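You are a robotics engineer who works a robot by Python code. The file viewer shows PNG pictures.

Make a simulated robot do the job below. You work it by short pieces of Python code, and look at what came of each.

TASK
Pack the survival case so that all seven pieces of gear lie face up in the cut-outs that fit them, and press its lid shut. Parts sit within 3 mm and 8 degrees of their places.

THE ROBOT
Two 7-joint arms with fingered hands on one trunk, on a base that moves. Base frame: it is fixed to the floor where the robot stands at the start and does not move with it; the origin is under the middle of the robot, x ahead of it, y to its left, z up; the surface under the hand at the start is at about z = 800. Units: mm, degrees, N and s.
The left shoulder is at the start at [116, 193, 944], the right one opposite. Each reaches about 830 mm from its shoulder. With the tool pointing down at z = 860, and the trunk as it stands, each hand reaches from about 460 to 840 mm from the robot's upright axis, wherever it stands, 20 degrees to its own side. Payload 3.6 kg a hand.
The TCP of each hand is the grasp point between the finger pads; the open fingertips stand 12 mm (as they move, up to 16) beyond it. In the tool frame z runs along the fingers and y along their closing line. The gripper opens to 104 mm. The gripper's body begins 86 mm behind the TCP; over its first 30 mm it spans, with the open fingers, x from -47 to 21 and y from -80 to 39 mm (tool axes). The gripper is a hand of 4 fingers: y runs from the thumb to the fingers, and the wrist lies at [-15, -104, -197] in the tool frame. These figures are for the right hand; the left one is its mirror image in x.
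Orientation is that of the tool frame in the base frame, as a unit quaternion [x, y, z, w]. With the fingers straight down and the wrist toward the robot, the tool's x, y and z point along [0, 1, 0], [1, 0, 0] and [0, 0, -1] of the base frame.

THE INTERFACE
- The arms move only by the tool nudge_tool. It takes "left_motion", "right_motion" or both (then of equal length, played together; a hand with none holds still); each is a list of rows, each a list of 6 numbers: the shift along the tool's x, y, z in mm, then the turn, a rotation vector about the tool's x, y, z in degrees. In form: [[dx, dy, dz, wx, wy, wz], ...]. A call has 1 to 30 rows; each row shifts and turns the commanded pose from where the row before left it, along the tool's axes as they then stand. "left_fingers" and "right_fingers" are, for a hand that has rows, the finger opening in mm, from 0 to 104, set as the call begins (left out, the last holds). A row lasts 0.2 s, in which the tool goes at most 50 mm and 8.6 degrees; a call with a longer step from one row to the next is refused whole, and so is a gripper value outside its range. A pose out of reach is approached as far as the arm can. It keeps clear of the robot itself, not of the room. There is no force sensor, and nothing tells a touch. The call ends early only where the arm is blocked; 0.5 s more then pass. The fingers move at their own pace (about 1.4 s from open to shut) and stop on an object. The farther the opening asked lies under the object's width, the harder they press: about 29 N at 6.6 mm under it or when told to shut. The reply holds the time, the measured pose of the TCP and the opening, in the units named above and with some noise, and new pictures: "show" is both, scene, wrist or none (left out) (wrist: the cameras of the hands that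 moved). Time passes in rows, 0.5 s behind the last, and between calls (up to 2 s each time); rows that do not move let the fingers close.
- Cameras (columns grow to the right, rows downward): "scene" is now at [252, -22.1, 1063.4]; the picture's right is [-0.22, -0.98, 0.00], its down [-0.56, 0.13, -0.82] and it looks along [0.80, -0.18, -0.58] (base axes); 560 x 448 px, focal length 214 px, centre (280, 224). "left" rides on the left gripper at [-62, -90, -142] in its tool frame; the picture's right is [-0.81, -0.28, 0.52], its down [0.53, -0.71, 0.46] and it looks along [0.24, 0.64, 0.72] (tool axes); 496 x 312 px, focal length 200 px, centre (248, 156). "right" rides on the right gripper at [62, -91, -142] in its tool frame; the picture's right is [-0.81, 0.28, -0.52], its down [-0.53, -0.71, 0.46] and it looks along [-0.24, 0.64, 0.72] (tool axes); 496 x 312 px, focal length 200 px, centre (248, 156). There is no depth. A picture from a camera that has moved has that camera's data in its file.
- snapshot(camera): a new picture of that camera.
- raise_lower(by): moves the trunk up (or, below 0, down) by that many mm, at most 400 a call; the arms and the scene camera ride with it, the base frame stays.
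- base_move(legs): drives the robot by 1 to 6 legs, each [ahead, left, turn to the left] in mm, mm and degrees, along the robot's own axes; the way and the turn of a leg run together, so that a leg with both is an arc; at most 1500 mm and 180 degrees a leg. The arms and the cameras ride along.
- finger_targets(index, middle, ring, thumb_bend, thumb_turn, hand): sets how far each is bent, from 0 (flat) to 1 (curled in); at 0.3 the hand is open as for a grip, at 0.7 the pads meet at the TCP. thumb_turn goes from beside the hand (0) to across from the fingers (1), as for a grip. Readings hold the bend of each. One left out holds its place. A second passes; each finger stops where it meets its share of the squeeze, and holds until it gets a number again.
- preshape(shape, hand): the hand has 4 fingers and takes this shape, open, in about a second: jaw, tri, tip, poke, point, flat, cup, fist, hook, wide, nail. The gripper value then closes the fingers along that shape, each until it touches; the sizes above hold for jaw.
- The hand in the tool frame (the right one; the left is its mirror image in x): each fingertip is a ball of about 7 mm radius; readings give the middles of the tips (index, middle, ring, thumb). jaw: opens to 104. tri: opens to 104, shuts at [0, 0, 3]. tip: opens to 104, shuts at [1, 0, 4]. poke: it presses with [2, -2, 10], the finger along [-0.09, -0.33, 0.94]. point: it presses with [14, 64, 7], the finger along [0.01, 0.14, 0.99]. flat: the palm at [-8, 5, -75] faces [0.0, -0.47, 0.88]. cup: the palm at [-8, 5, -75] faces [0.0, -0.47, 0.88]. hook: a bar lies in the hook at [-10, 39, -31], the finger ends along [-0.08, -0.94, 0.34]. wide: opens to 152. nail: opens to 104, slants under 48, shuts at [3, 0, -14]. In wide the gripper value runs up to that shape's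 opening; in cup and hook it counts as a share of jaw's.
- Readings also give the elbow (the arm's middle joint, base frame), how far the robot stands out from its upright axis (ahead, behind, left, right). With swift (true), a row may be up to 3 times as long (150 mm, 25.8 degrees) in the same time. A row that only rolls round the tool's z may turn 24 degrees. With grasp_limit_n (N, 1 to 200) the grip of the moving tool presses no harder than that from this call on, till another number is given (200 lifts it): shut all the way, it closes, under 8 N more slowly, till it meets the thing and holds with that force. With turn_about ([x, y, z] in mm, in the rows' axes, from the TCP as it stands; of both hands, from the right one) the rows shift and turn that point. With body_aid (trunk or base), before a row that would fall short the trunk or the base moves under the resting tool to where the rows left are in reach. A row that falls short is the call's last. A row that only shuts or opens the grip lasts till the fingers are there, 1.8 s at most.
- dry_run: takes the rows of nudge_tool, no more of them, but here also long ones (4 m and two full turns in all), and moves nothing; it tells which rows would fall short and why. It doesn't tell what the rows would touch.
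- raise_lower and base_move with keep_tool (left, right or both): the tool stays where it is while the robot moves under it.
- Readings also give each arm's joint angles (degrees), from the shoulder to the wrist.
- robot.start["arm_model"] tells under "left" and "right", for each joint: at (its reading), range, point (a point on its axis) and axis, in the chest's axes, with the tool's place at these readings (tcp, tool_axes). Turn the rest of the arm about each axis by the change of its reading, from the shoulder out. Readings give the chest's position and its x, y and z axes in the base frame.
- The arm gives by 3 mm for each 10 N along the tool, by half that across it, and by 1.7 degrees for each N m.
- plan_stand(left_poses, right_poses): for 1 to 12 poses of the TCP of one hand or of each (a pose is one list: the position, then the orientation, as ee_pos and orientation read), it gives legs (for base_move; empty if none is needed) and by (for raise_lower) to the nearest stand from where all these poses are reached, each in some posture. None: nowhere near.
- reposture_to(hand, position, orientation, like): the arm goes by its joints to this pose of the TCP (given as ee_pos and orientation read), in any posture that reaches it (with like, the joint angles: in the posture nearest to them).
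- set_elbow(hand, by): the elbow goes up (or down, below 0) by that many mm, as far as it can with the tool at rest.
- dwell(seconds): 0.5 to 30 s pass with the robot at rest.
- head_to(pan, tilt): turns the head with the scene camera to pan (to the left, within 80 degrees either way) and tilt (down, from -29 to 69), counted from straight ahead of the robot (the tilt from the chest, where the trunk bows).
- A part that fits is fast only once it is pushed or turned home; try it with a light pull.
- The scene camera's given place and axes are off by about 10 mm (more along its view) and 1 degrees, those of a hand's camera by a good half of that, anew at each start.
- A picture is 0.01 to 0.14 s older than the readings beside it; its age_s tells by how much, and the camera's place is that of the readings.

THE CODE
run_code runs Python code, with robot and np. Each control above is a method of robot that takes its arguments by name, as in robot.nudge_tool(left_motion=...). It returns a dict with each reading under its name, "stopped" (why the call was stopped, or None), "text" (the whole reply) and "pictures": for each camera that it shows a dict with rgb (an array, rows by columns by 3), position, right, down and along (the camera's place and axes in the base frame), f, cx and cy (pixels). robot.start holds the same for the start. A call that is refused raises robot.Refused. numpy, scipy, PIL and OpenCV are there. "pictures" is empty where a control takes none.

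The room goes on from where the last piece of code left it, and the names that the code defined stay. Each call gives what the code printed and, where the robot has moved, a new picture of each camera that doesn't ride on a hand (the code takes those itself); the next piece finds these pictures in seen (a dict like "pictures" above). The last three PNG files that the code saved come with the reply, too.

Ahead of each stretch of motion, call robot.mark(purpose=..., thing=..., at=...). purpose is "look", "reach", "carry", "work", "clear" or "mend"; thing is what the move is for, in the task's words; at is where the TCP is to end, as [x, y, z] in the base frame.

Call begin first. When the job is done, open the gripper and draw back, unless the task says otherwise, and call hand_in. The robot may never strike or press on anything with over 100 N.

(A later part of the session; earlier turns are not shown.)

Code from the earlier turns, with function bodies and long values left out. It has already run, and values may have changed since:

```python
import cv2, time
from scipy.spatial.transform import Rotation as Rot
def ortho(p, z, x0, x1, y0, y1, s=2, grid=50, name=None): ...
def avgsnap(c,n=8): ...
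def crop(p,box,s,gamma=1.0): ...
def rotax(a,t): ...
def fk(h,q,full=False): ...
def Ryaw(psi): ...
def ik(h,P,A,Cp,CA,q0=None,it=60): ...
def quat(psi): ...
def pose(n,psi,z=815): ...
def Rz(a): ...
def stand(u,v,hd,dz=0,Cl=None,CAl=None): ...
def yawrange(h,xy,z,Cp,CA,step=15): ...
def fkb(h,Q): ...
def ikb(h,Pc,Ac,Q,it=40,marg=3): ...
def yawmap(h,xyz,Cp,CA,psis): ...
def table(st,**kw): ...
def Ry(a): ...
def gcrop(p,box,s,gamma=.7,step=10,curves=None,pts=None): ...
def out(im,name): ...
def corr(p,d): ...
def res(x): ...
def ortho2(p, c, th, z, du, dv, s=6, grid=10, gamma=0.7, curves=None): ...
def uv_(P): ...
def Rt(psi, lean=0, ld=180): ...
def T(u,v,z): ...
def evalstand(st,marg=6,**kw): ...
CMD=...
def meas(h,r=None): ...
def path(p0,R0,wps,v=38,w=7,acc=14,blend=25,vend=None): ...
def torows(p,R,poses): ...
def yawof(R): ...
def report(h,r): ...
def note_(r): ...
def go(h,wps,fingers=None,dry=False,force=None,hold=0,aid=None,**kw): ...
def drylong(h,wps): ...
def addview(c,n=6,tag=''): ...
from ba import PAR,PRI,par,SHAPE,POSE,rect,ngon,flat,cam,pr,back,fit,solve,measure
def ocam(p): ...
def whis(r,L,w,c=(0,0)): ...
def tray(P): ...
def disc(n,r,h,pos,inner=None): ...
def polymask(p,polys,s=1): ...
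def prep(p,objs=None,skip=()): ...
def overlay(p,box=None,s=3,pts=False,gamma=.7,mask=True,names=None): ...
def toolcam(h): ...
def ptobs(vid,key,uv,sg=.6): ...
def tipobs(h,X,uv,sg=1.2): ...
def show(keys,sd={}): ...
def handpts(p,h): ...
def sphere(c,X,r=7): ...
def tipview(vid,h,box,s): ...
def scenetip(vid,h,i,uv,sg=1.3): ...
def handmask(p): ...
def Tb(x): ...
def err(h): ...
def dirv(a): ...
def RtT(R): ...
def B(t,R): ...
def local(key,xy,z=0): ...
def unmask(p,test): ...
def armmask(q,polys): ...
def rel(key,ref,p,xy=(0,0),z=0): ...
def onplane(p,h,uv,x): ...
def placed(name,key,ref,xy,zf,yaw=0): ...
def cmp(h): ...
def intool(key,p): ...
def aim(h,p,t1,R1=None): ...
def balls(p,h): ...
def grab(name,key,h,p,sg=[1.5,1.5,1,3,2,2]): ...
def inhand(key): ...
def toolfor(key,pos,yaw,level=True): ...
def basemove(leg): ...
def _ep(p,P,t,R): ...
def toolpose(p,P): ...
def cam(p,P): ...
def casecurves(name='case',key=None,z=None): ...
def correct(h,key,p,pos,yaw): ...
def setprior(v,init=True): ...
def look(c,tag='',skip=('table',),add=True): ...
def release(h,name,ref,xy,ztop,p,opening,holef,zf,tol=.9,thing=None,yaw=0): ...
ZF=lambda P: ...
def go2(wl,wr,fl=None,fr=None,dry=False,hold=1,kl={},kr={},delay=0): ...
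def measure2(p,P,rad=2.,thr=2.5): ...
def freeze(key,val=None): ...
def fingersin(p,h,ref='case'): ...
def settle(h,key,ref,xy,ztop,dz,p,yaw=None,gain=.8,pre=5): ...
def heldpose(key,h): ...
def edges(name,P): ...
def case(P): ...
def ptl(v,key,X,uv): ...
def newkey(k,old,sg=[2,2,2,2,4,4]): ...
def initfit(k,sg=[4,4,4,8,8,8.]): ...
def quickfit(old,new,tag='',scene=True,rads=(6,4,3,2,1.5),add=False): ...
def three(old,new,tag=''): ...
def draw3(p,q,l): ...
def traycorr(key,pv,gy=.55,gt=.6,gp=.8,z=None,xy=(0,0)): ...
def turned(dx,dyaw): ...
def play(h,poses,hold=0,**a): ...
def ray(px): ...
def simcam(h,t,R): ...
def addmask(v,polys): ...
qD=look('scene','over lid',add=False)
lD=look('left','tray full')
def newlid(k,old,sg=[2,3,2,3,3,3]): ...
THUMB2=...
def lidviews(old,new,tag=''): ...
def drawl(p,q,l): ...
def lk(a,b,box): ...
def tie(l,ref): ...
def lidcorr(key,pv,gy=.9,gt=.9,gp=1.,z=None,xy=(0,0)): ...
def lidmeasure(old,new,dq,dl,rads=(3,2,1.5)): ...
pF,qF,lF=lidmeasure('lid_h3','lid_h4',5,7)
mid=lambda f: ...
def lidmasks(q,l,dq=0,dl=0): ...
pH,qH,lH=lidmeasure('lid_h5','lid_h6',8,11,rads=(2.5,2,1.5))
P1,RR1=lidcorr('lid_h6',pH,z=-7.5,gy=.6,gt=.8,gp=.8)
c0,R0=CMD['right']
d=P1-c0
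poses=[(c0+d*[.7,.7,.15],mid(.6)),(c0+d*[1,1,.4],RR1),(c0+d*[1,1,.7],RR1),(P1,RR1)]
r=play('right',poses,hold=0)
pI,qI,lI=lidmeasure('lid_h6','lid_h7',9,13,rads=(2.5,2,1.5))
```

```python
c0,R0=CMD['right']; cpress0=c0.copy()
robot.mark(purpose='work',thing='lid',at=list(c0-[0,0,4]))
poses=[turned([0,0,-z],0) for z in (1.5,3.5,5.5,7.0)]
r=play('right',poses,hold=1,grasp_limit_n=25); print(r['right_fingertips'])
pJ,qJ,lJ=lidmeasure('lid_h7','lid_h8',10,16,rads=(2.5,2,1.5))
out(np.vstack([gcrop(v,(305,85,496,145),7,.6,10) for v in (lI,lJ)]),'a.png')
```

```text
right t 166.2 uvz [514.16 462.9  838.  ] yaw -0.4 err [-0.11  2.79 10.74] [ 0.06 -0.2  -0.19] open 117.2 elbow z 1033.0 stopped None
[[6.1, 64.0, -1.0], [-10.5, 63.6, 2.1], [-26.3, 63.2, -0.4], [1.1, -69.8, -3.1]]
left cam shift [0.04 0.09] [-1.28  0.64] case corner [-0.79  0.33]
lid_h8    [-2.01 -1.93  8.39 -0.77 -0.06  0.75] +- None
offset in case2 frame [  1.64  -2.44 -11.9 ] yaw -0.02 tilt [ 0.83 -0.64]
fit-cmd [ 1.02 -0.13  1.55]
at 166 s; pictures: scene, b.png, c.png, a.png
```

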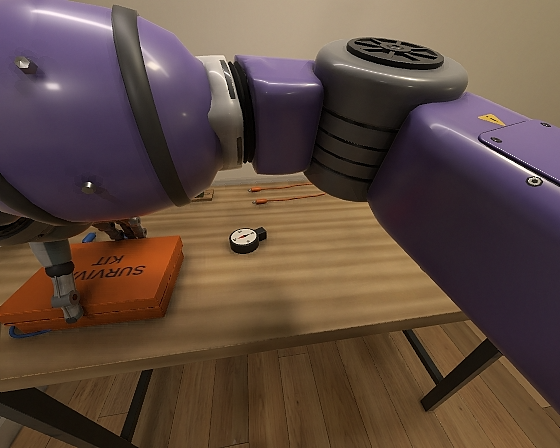

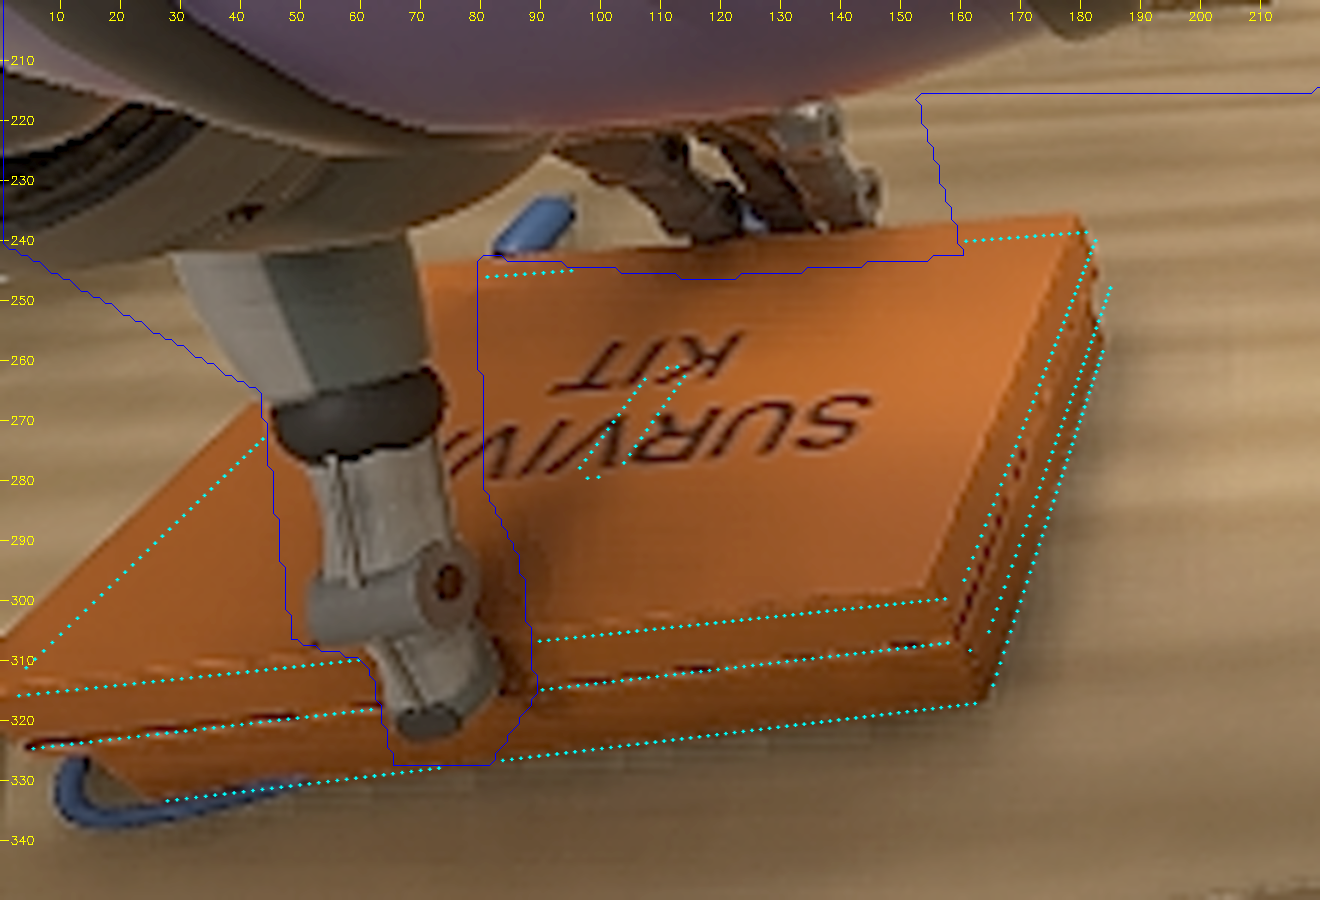

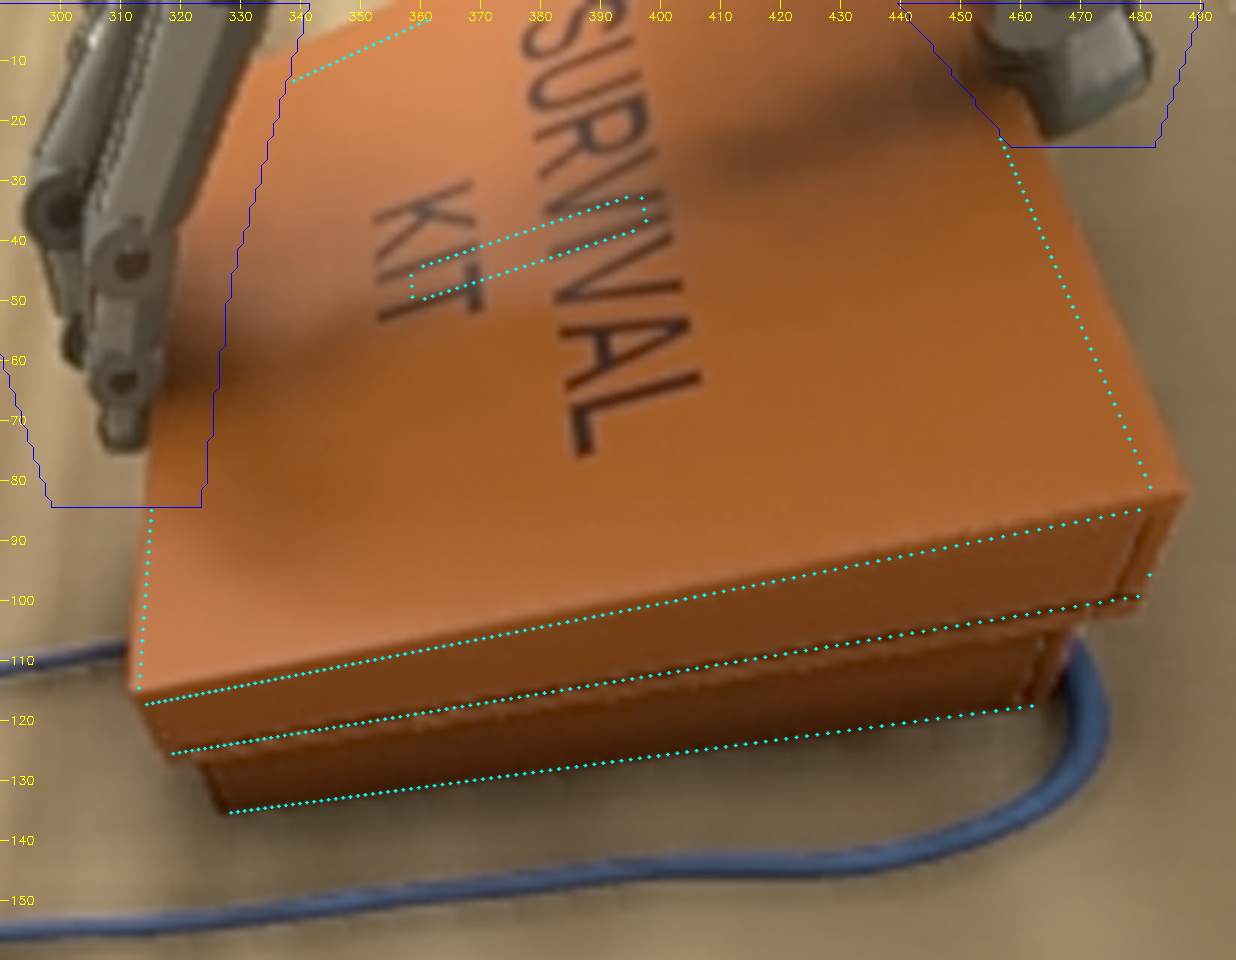

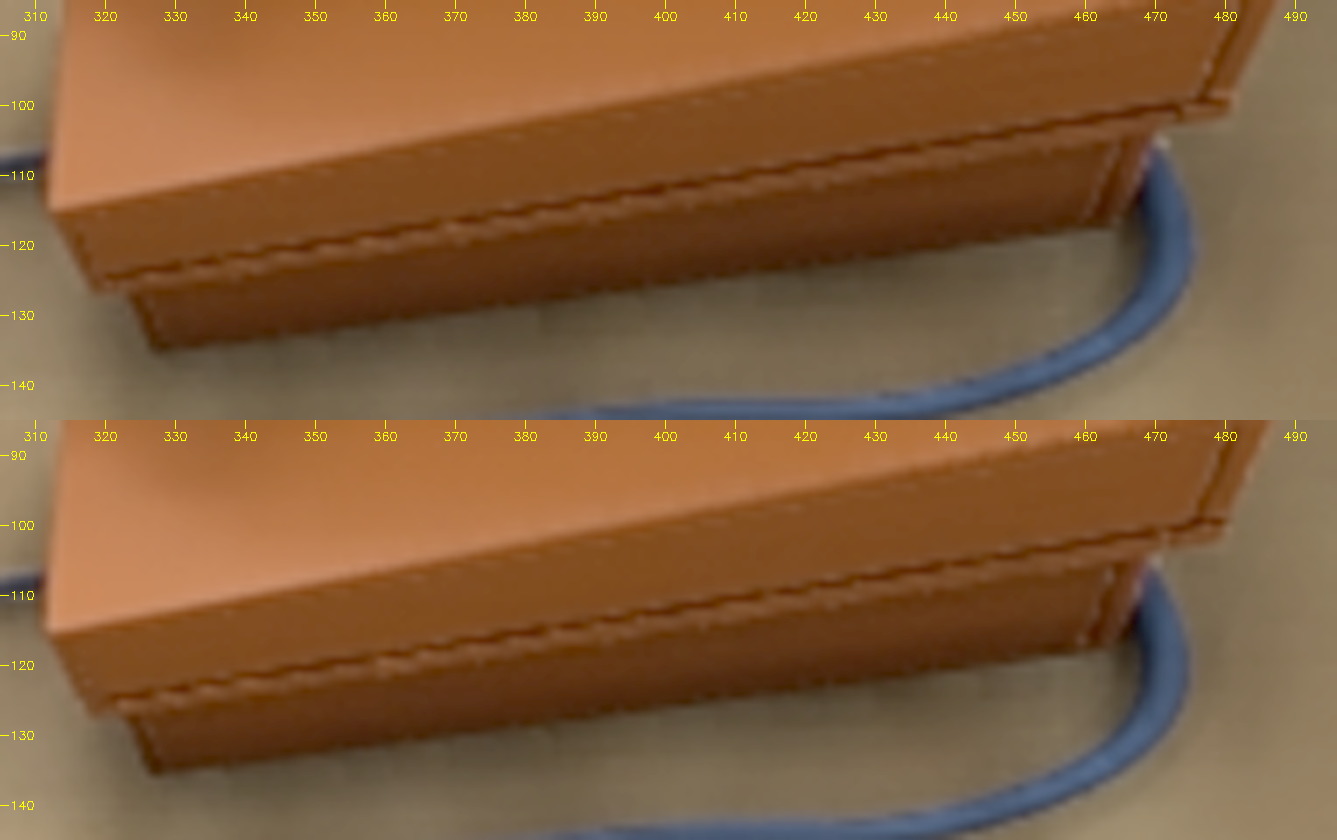

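```python
from scipy.ndimage import map_coordinates
def profile(v,side,ref=None,span=(-45,45),zs=np.arange(15,52,.25),off=0):
    # brightness on the outer plane of lid/flange against height over the table
    cm=cam(ref or v,PAR); out_=[]
    ts=np.linspace(*span,80)
    for z in zs:
        if side=='left': X=[(t,86.4+off,z) for t in ts]
        elif side=='right': X=[(t,-86.4-off,z) for t in ts]
        else: X=[(-61.4-off,t,z) for t in ts]
        tc,Rc_=POSE['case2'](PAR,None); uv=pr(cm,np.array(X)@Rc_.T+tc)-.5
        out_.append(map_coordinates(v['f32'][...,0],[uv[:,1],uv[:,0]],order=3,mode='nearest').mean())
    return zs,np.array(out_)
def plot(curves,W=1200,Hh=330,lab=''):
    im=np.full((Hh,W,3),255,np.uint8); z=curves[0][0]; lo=min(c.min() for _,c in curves); hi=max(c.max() for _,c in curves)
    for zz in range(int(z[0]),int(z[-1])+1):
        x=int((zz-z[0])/(z[-1]-z[0])*W); cv2.line(im,(x,0),(x,Hh),(225,225,225),1); cv2.putText(im,str(zz),(x-8,Hh-4),0,.35,(0,0,0),1)
    for (z,c),col in zip(curves,[(0,0,0),(0,160,0),(0,0,255),(255,0,0),(200,0,200),(0,160,160)]):
        cv2.polylines(im,[np.stack([(z-z[0])/(z[-1]-z[0])*W,Hh-20-(c-lo)/(hi-lo)*(Hh-30)],1).astype(np.int32)],False,col,1,cv2.LINE_AA)
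    cv2.putText(im,lab,(10,15),0,.5,(0,0,0),1); return im
zs=np.arange(-6,52,.25)
out(np.vstack([plot([profile(v,'left',zs=zs,span=(-45,-5)) for v in (lD,lH,lI,lJ)],lab='left near half: open(k) H(g) I(b) J(r)'),plot([profile(v,'left',zs=zs,span=(5,50)) for v in (lD,lH,lI,lJ)],lab='left far half'),plot([profile(v,'near',span=(-78,-25),zs=zs) for v in (qD,qH,qI,qJ)],lab='near (scene)')]),'a.png')
```

```text
at 166 s; pictures: a.png
```

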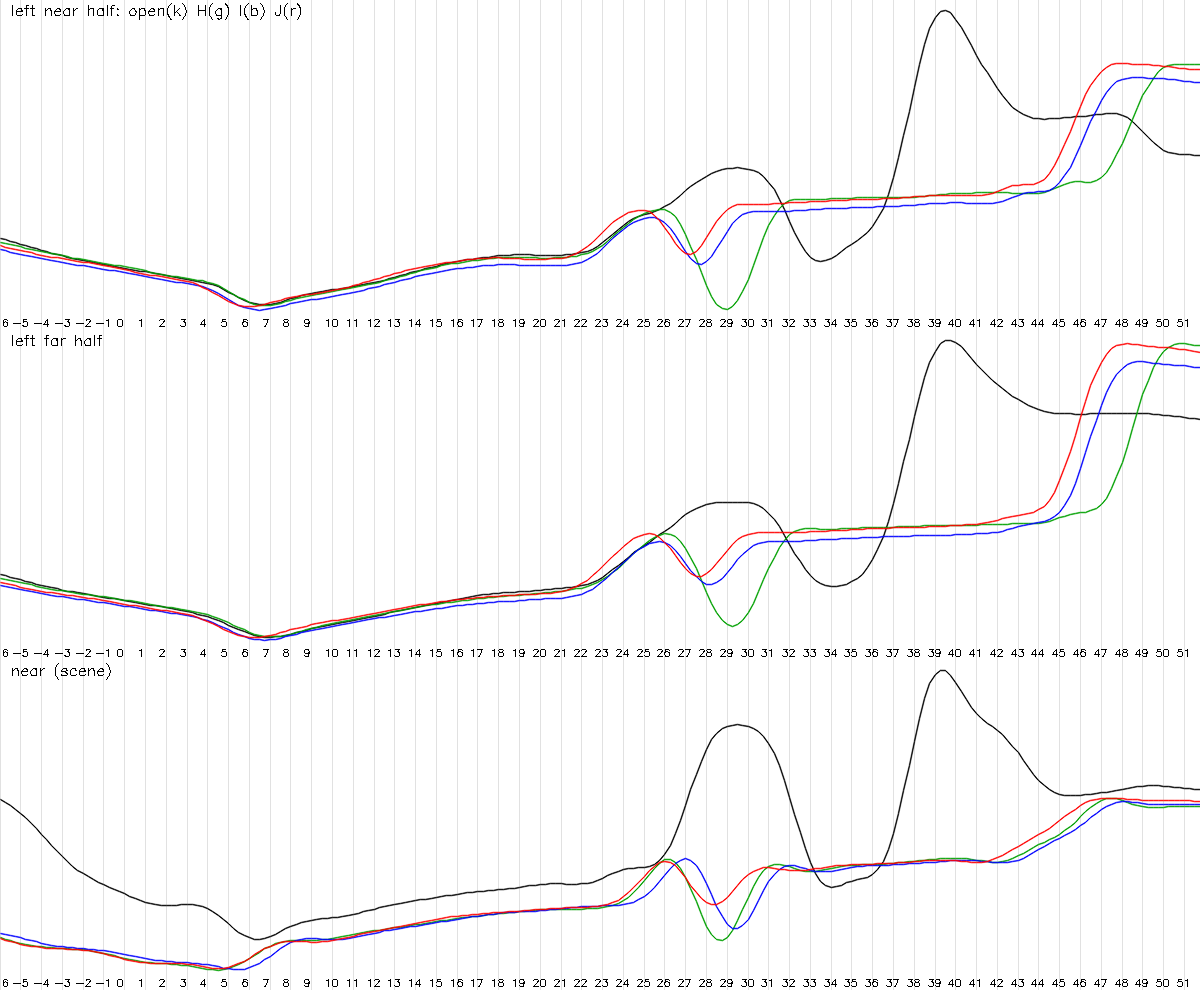

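```python
c0,R0=CMD['right']
robot.mark(purpose='work',thing='lid',at=list(cpress0+[0,0,5.5]))
poses=[turned([0,0,z],0) for z in (2.5,6,9,11,12.5)]
r=play('right',poses,hold=1); print(r['right_fingertips'])
newlid('lid_h9','lid_h7')
pK=look('right','pull',add=False); pK['mask']=pK['mask'].astype(bool); addmask(pK,[THUMB2]); qK=look('scene','',add=False); qK['with']={'right':pK}; lK=look('left','',add=False); lK['with']={'right':pK}; lK=tie(lK,lD)
out(np.vstack([plot([profile(v,'left',zs=zs,span=(-45,-5)) for v in (lD,lI,lJ,lK)],lab='left near half: open(k) I(g) J(b) pull(r)'),plot([profile(v,'left',zs=zs,span=(5,50)) for v in (lD,lI,lJ,lK)],lab='left far half'),plot([profile(v,'near',span=(-78,-25),zs=zs) for v in (qD,qI,qJ,qK)],lab='near (scene)')]),'a.png')
out(np.vstack([gcrop(v,(305,75,496,145),7,.6,10) for v in (lJ,lK)]),'b.png'); out(gcrop(qK,(0,220,200,345),7,.7,10),'c.png')
```

```text
right t 167.6 uvz [513.69 462.73 840.7 ] yaw -0.2 err [-0.58  2.61  0.94] [ 0.15  0.28 -0.03] open 116.3 elbow z 1032.5 stopped None
[[6.1, 65.8, -2.3], [-11.3, 64.6, 0.8], [-28.5, 64.8, -1.9], [3.3, -67.3, -2.1]]
at 168 s; pictures: scene, a.png, b.png, c.png
```

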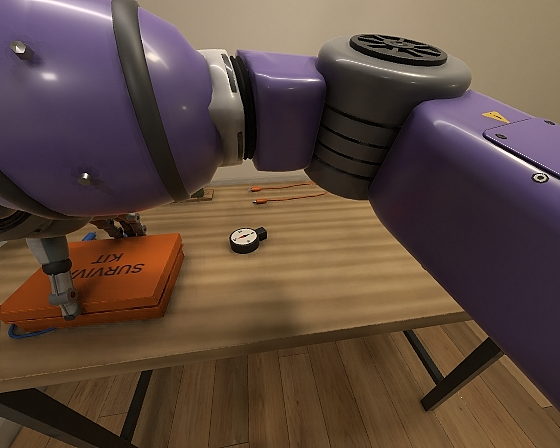

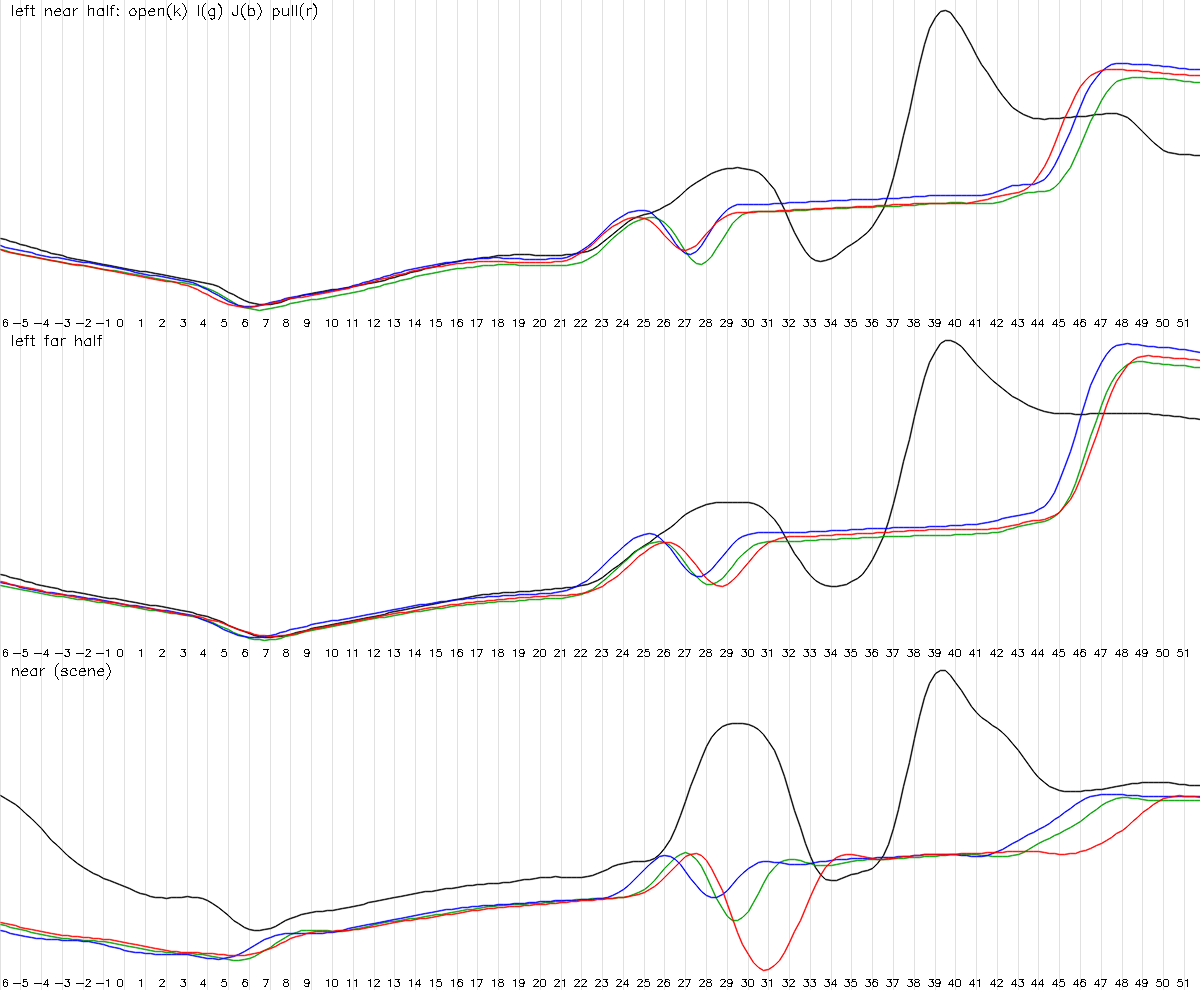

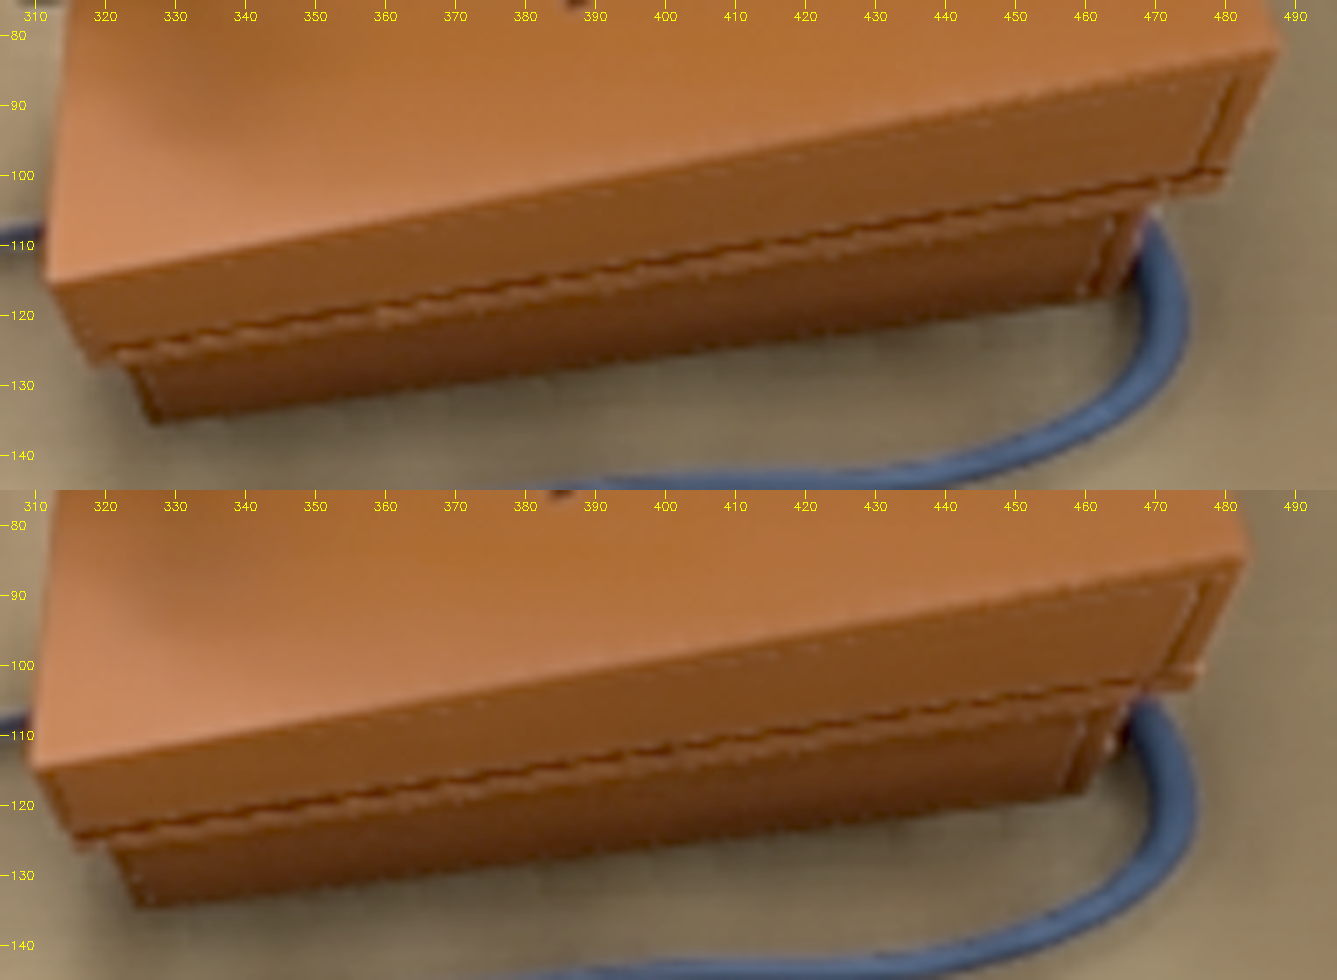

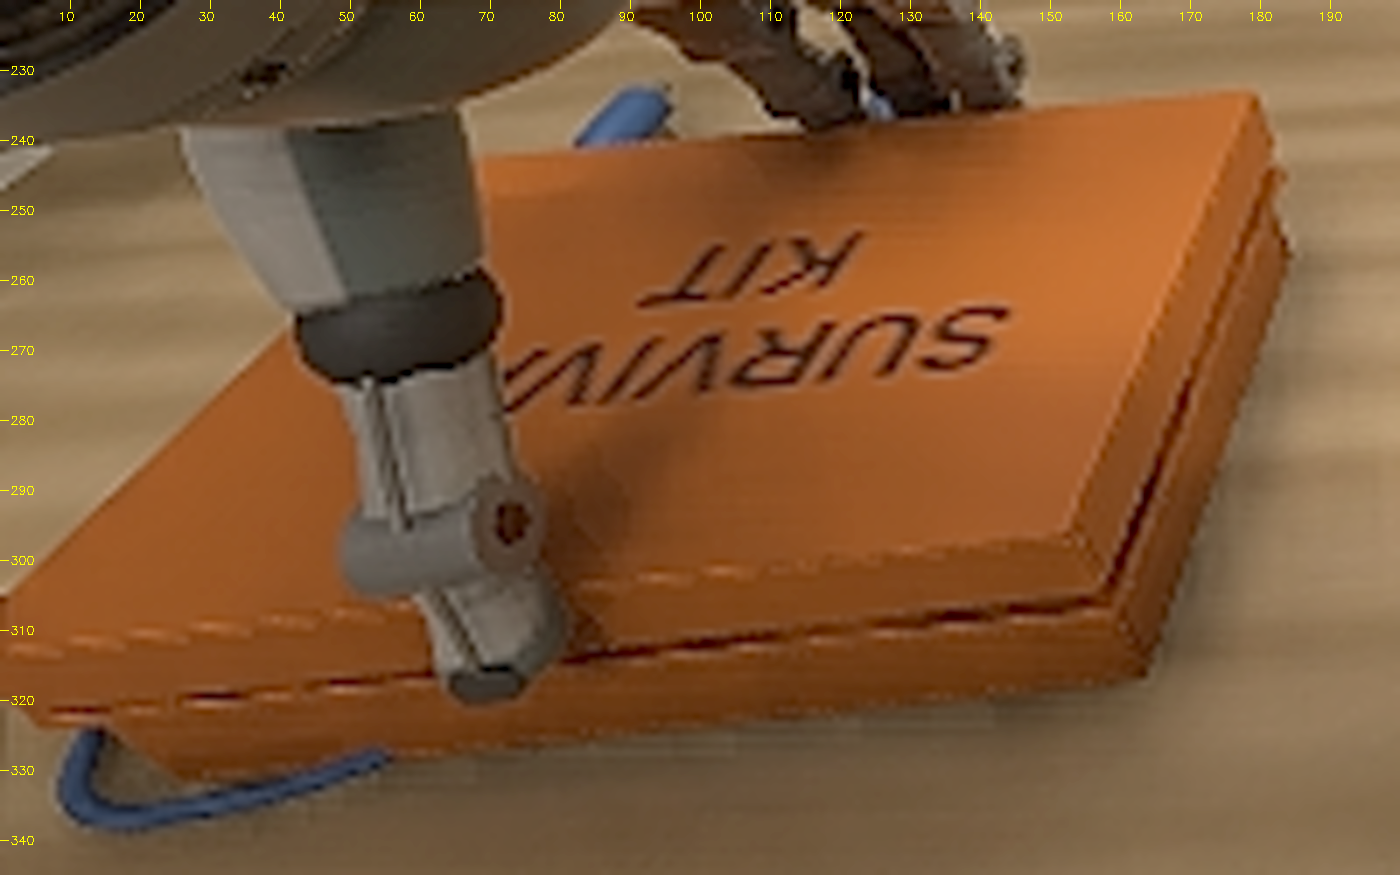

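```python
c0,R0=CMD['right']
robot.mark(purpose='work',thing='lid',at=list(cpress0+[0,0,1]))
poses=[turned([0,0,-z],0) for z in (2,5,9,13,16.5,19.3)]
r=play('right',poses,hold=2,grasp_limit_n=30); print(r['right_fingertips'])
def raw3():
    p=look('right','',add=False); q=look('scene','',add=False); l=look('left','',add=False); q['with']={'right':p}; l['with']={'right':p}; return p,q,tie(l,lD)
pM,qM,lM=raw3()
out(np.vstack([plot([profile(v,'left',zs=zs,span=(-45,-5)) for v in (lI,lJ,lK,lM)],lab='left near half: I(k) J(g) pull(b) M(r)'),plot([profile(v,'left',zs=zs,span=(5,50)) for v in (lI,lJ,lK,lM)],lab='left far half'),plot([profile(v,'near',span=(-78,-25),zs=zs) for v in (qI,qJ,qK,qM)],lab='near (scene)')]),'a.png')
out(np.vstack([gcrop(v,(300,75,496,145),7,.6,10) for v in (lJ,lM)]),'b.png'); out(gcrop(qM,(0,220,200,345),7,.7,10),'c.png')
```

```text
right t 169.2 uvz [513.45 462.52 835.7 ] yaw -0.2 err [-0.82  2.41 15.24] [ 0.38 -0.26 -0.03] open 117.3 elbow z 1029.7 stopped None
[[6.1, 65.8, -2.3], [-10.9, 65.3, -0.4], [-28.5, 64.8, -1.9], [2.2, -68.3, -2.1]]
at 169 s; pictures: scene, a.png, b.png, c.png
```

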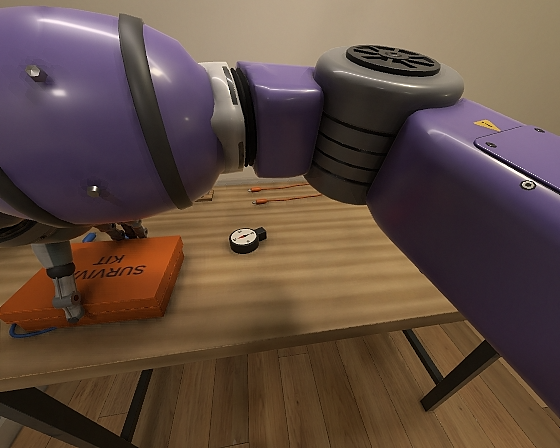

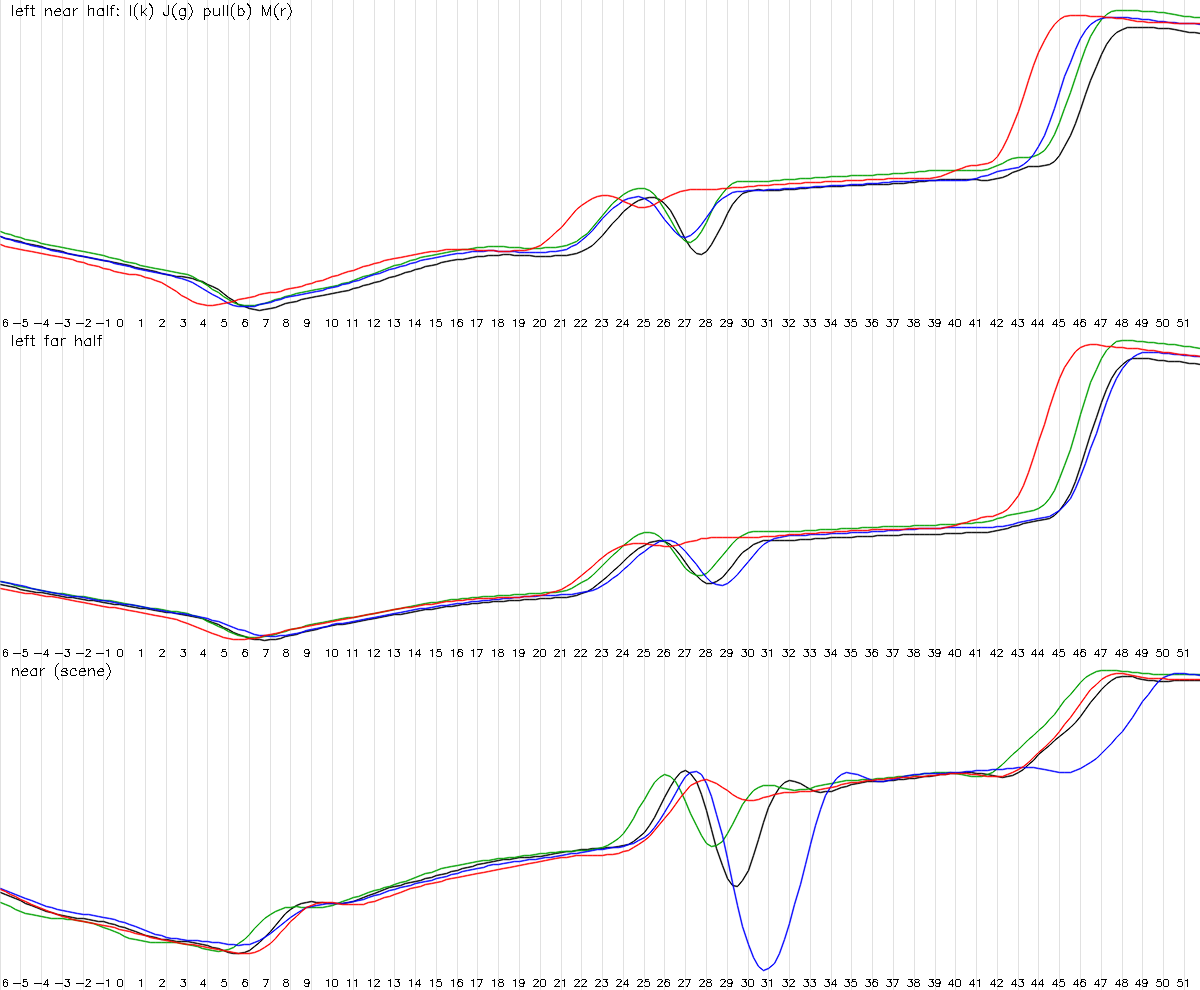

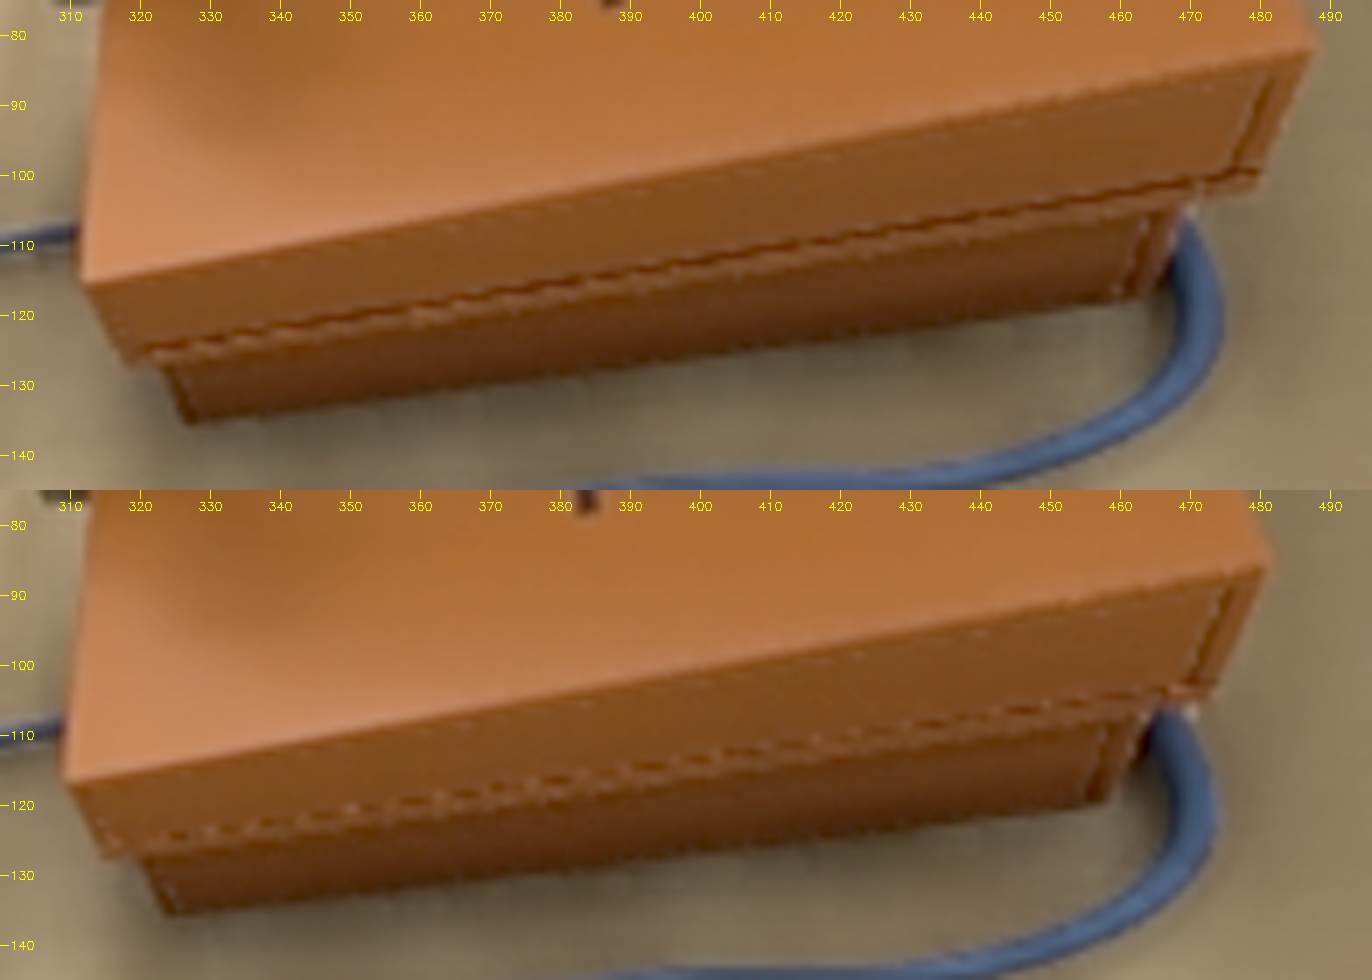

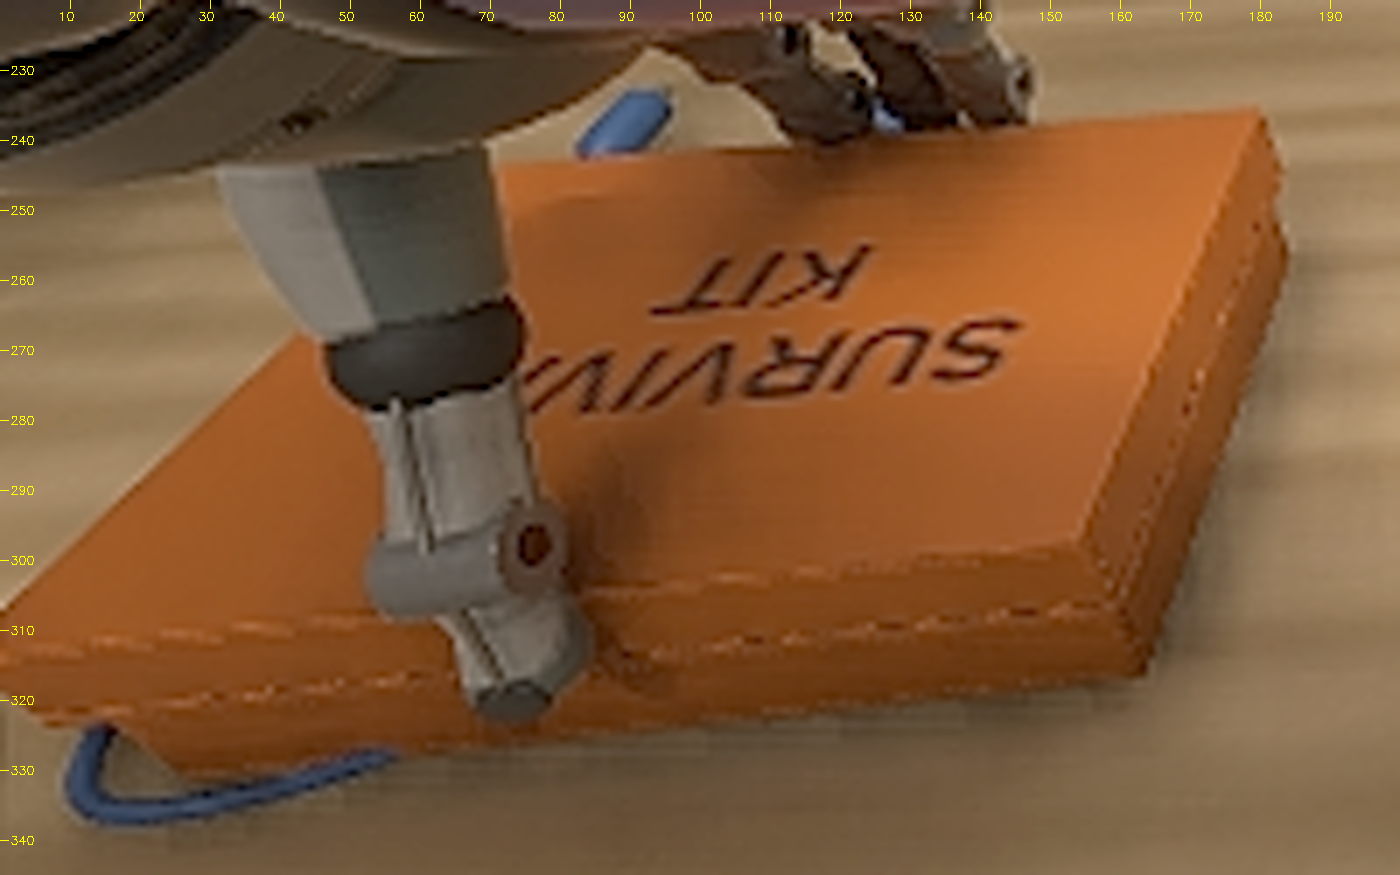

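```python
c0,R0=CMD['right']; cpress1=c0.copy()
robot.mark(purpose='work',thing='lid',at=list(c0+[0,0,18]))
poses=[turned([0,0,z],0) for z in (3,7.5,12,15,17,18)]
r=play('right',poses,hold=1); print(r['right_fingertips'])
pN,qN,lN=raw3()
out(np.vstack([plot([profile(v,'left',zs=zs,span=(-45,-5)) for v in (lI,lK,lM,lN)],lab='left near half: I(k) pull1(g) M(b) pull2(r)'),plot([profile(v,'left',zs=zs,span=(5,50)) for v in (lI,lK,lM,lN)],lab='left far half'),plot([profile(v,'near',span=(-78,-25),zs=zs) for v in (qI,qK,qM,qN)],lab='near (scene)')]),'a.png')
out(np.vstack([gcrop(v,(300,75,496,145),7,.6,10) for v in (lM,lN)]),'b.png'); out(gcrop(qN,(0,220,200,345),7,.7,10),'c.png')
```

```text
right t 170.7 uvz [512.72 461.07 838.9 ] yaw -0.2 err [-1.55  0.95  0.44] [ 0.24  0.34 -0.02] open 116.6 elbow z 1030.9 stopped None
[[6.1, 65.8, -2.3], [-11.1, 65.0, 0.7], [-28.5, 64.8, -1.9], [1.6, -66.5, -1.5]]
at 171 s; pictures: scene, a.png, b.png, c.png
```

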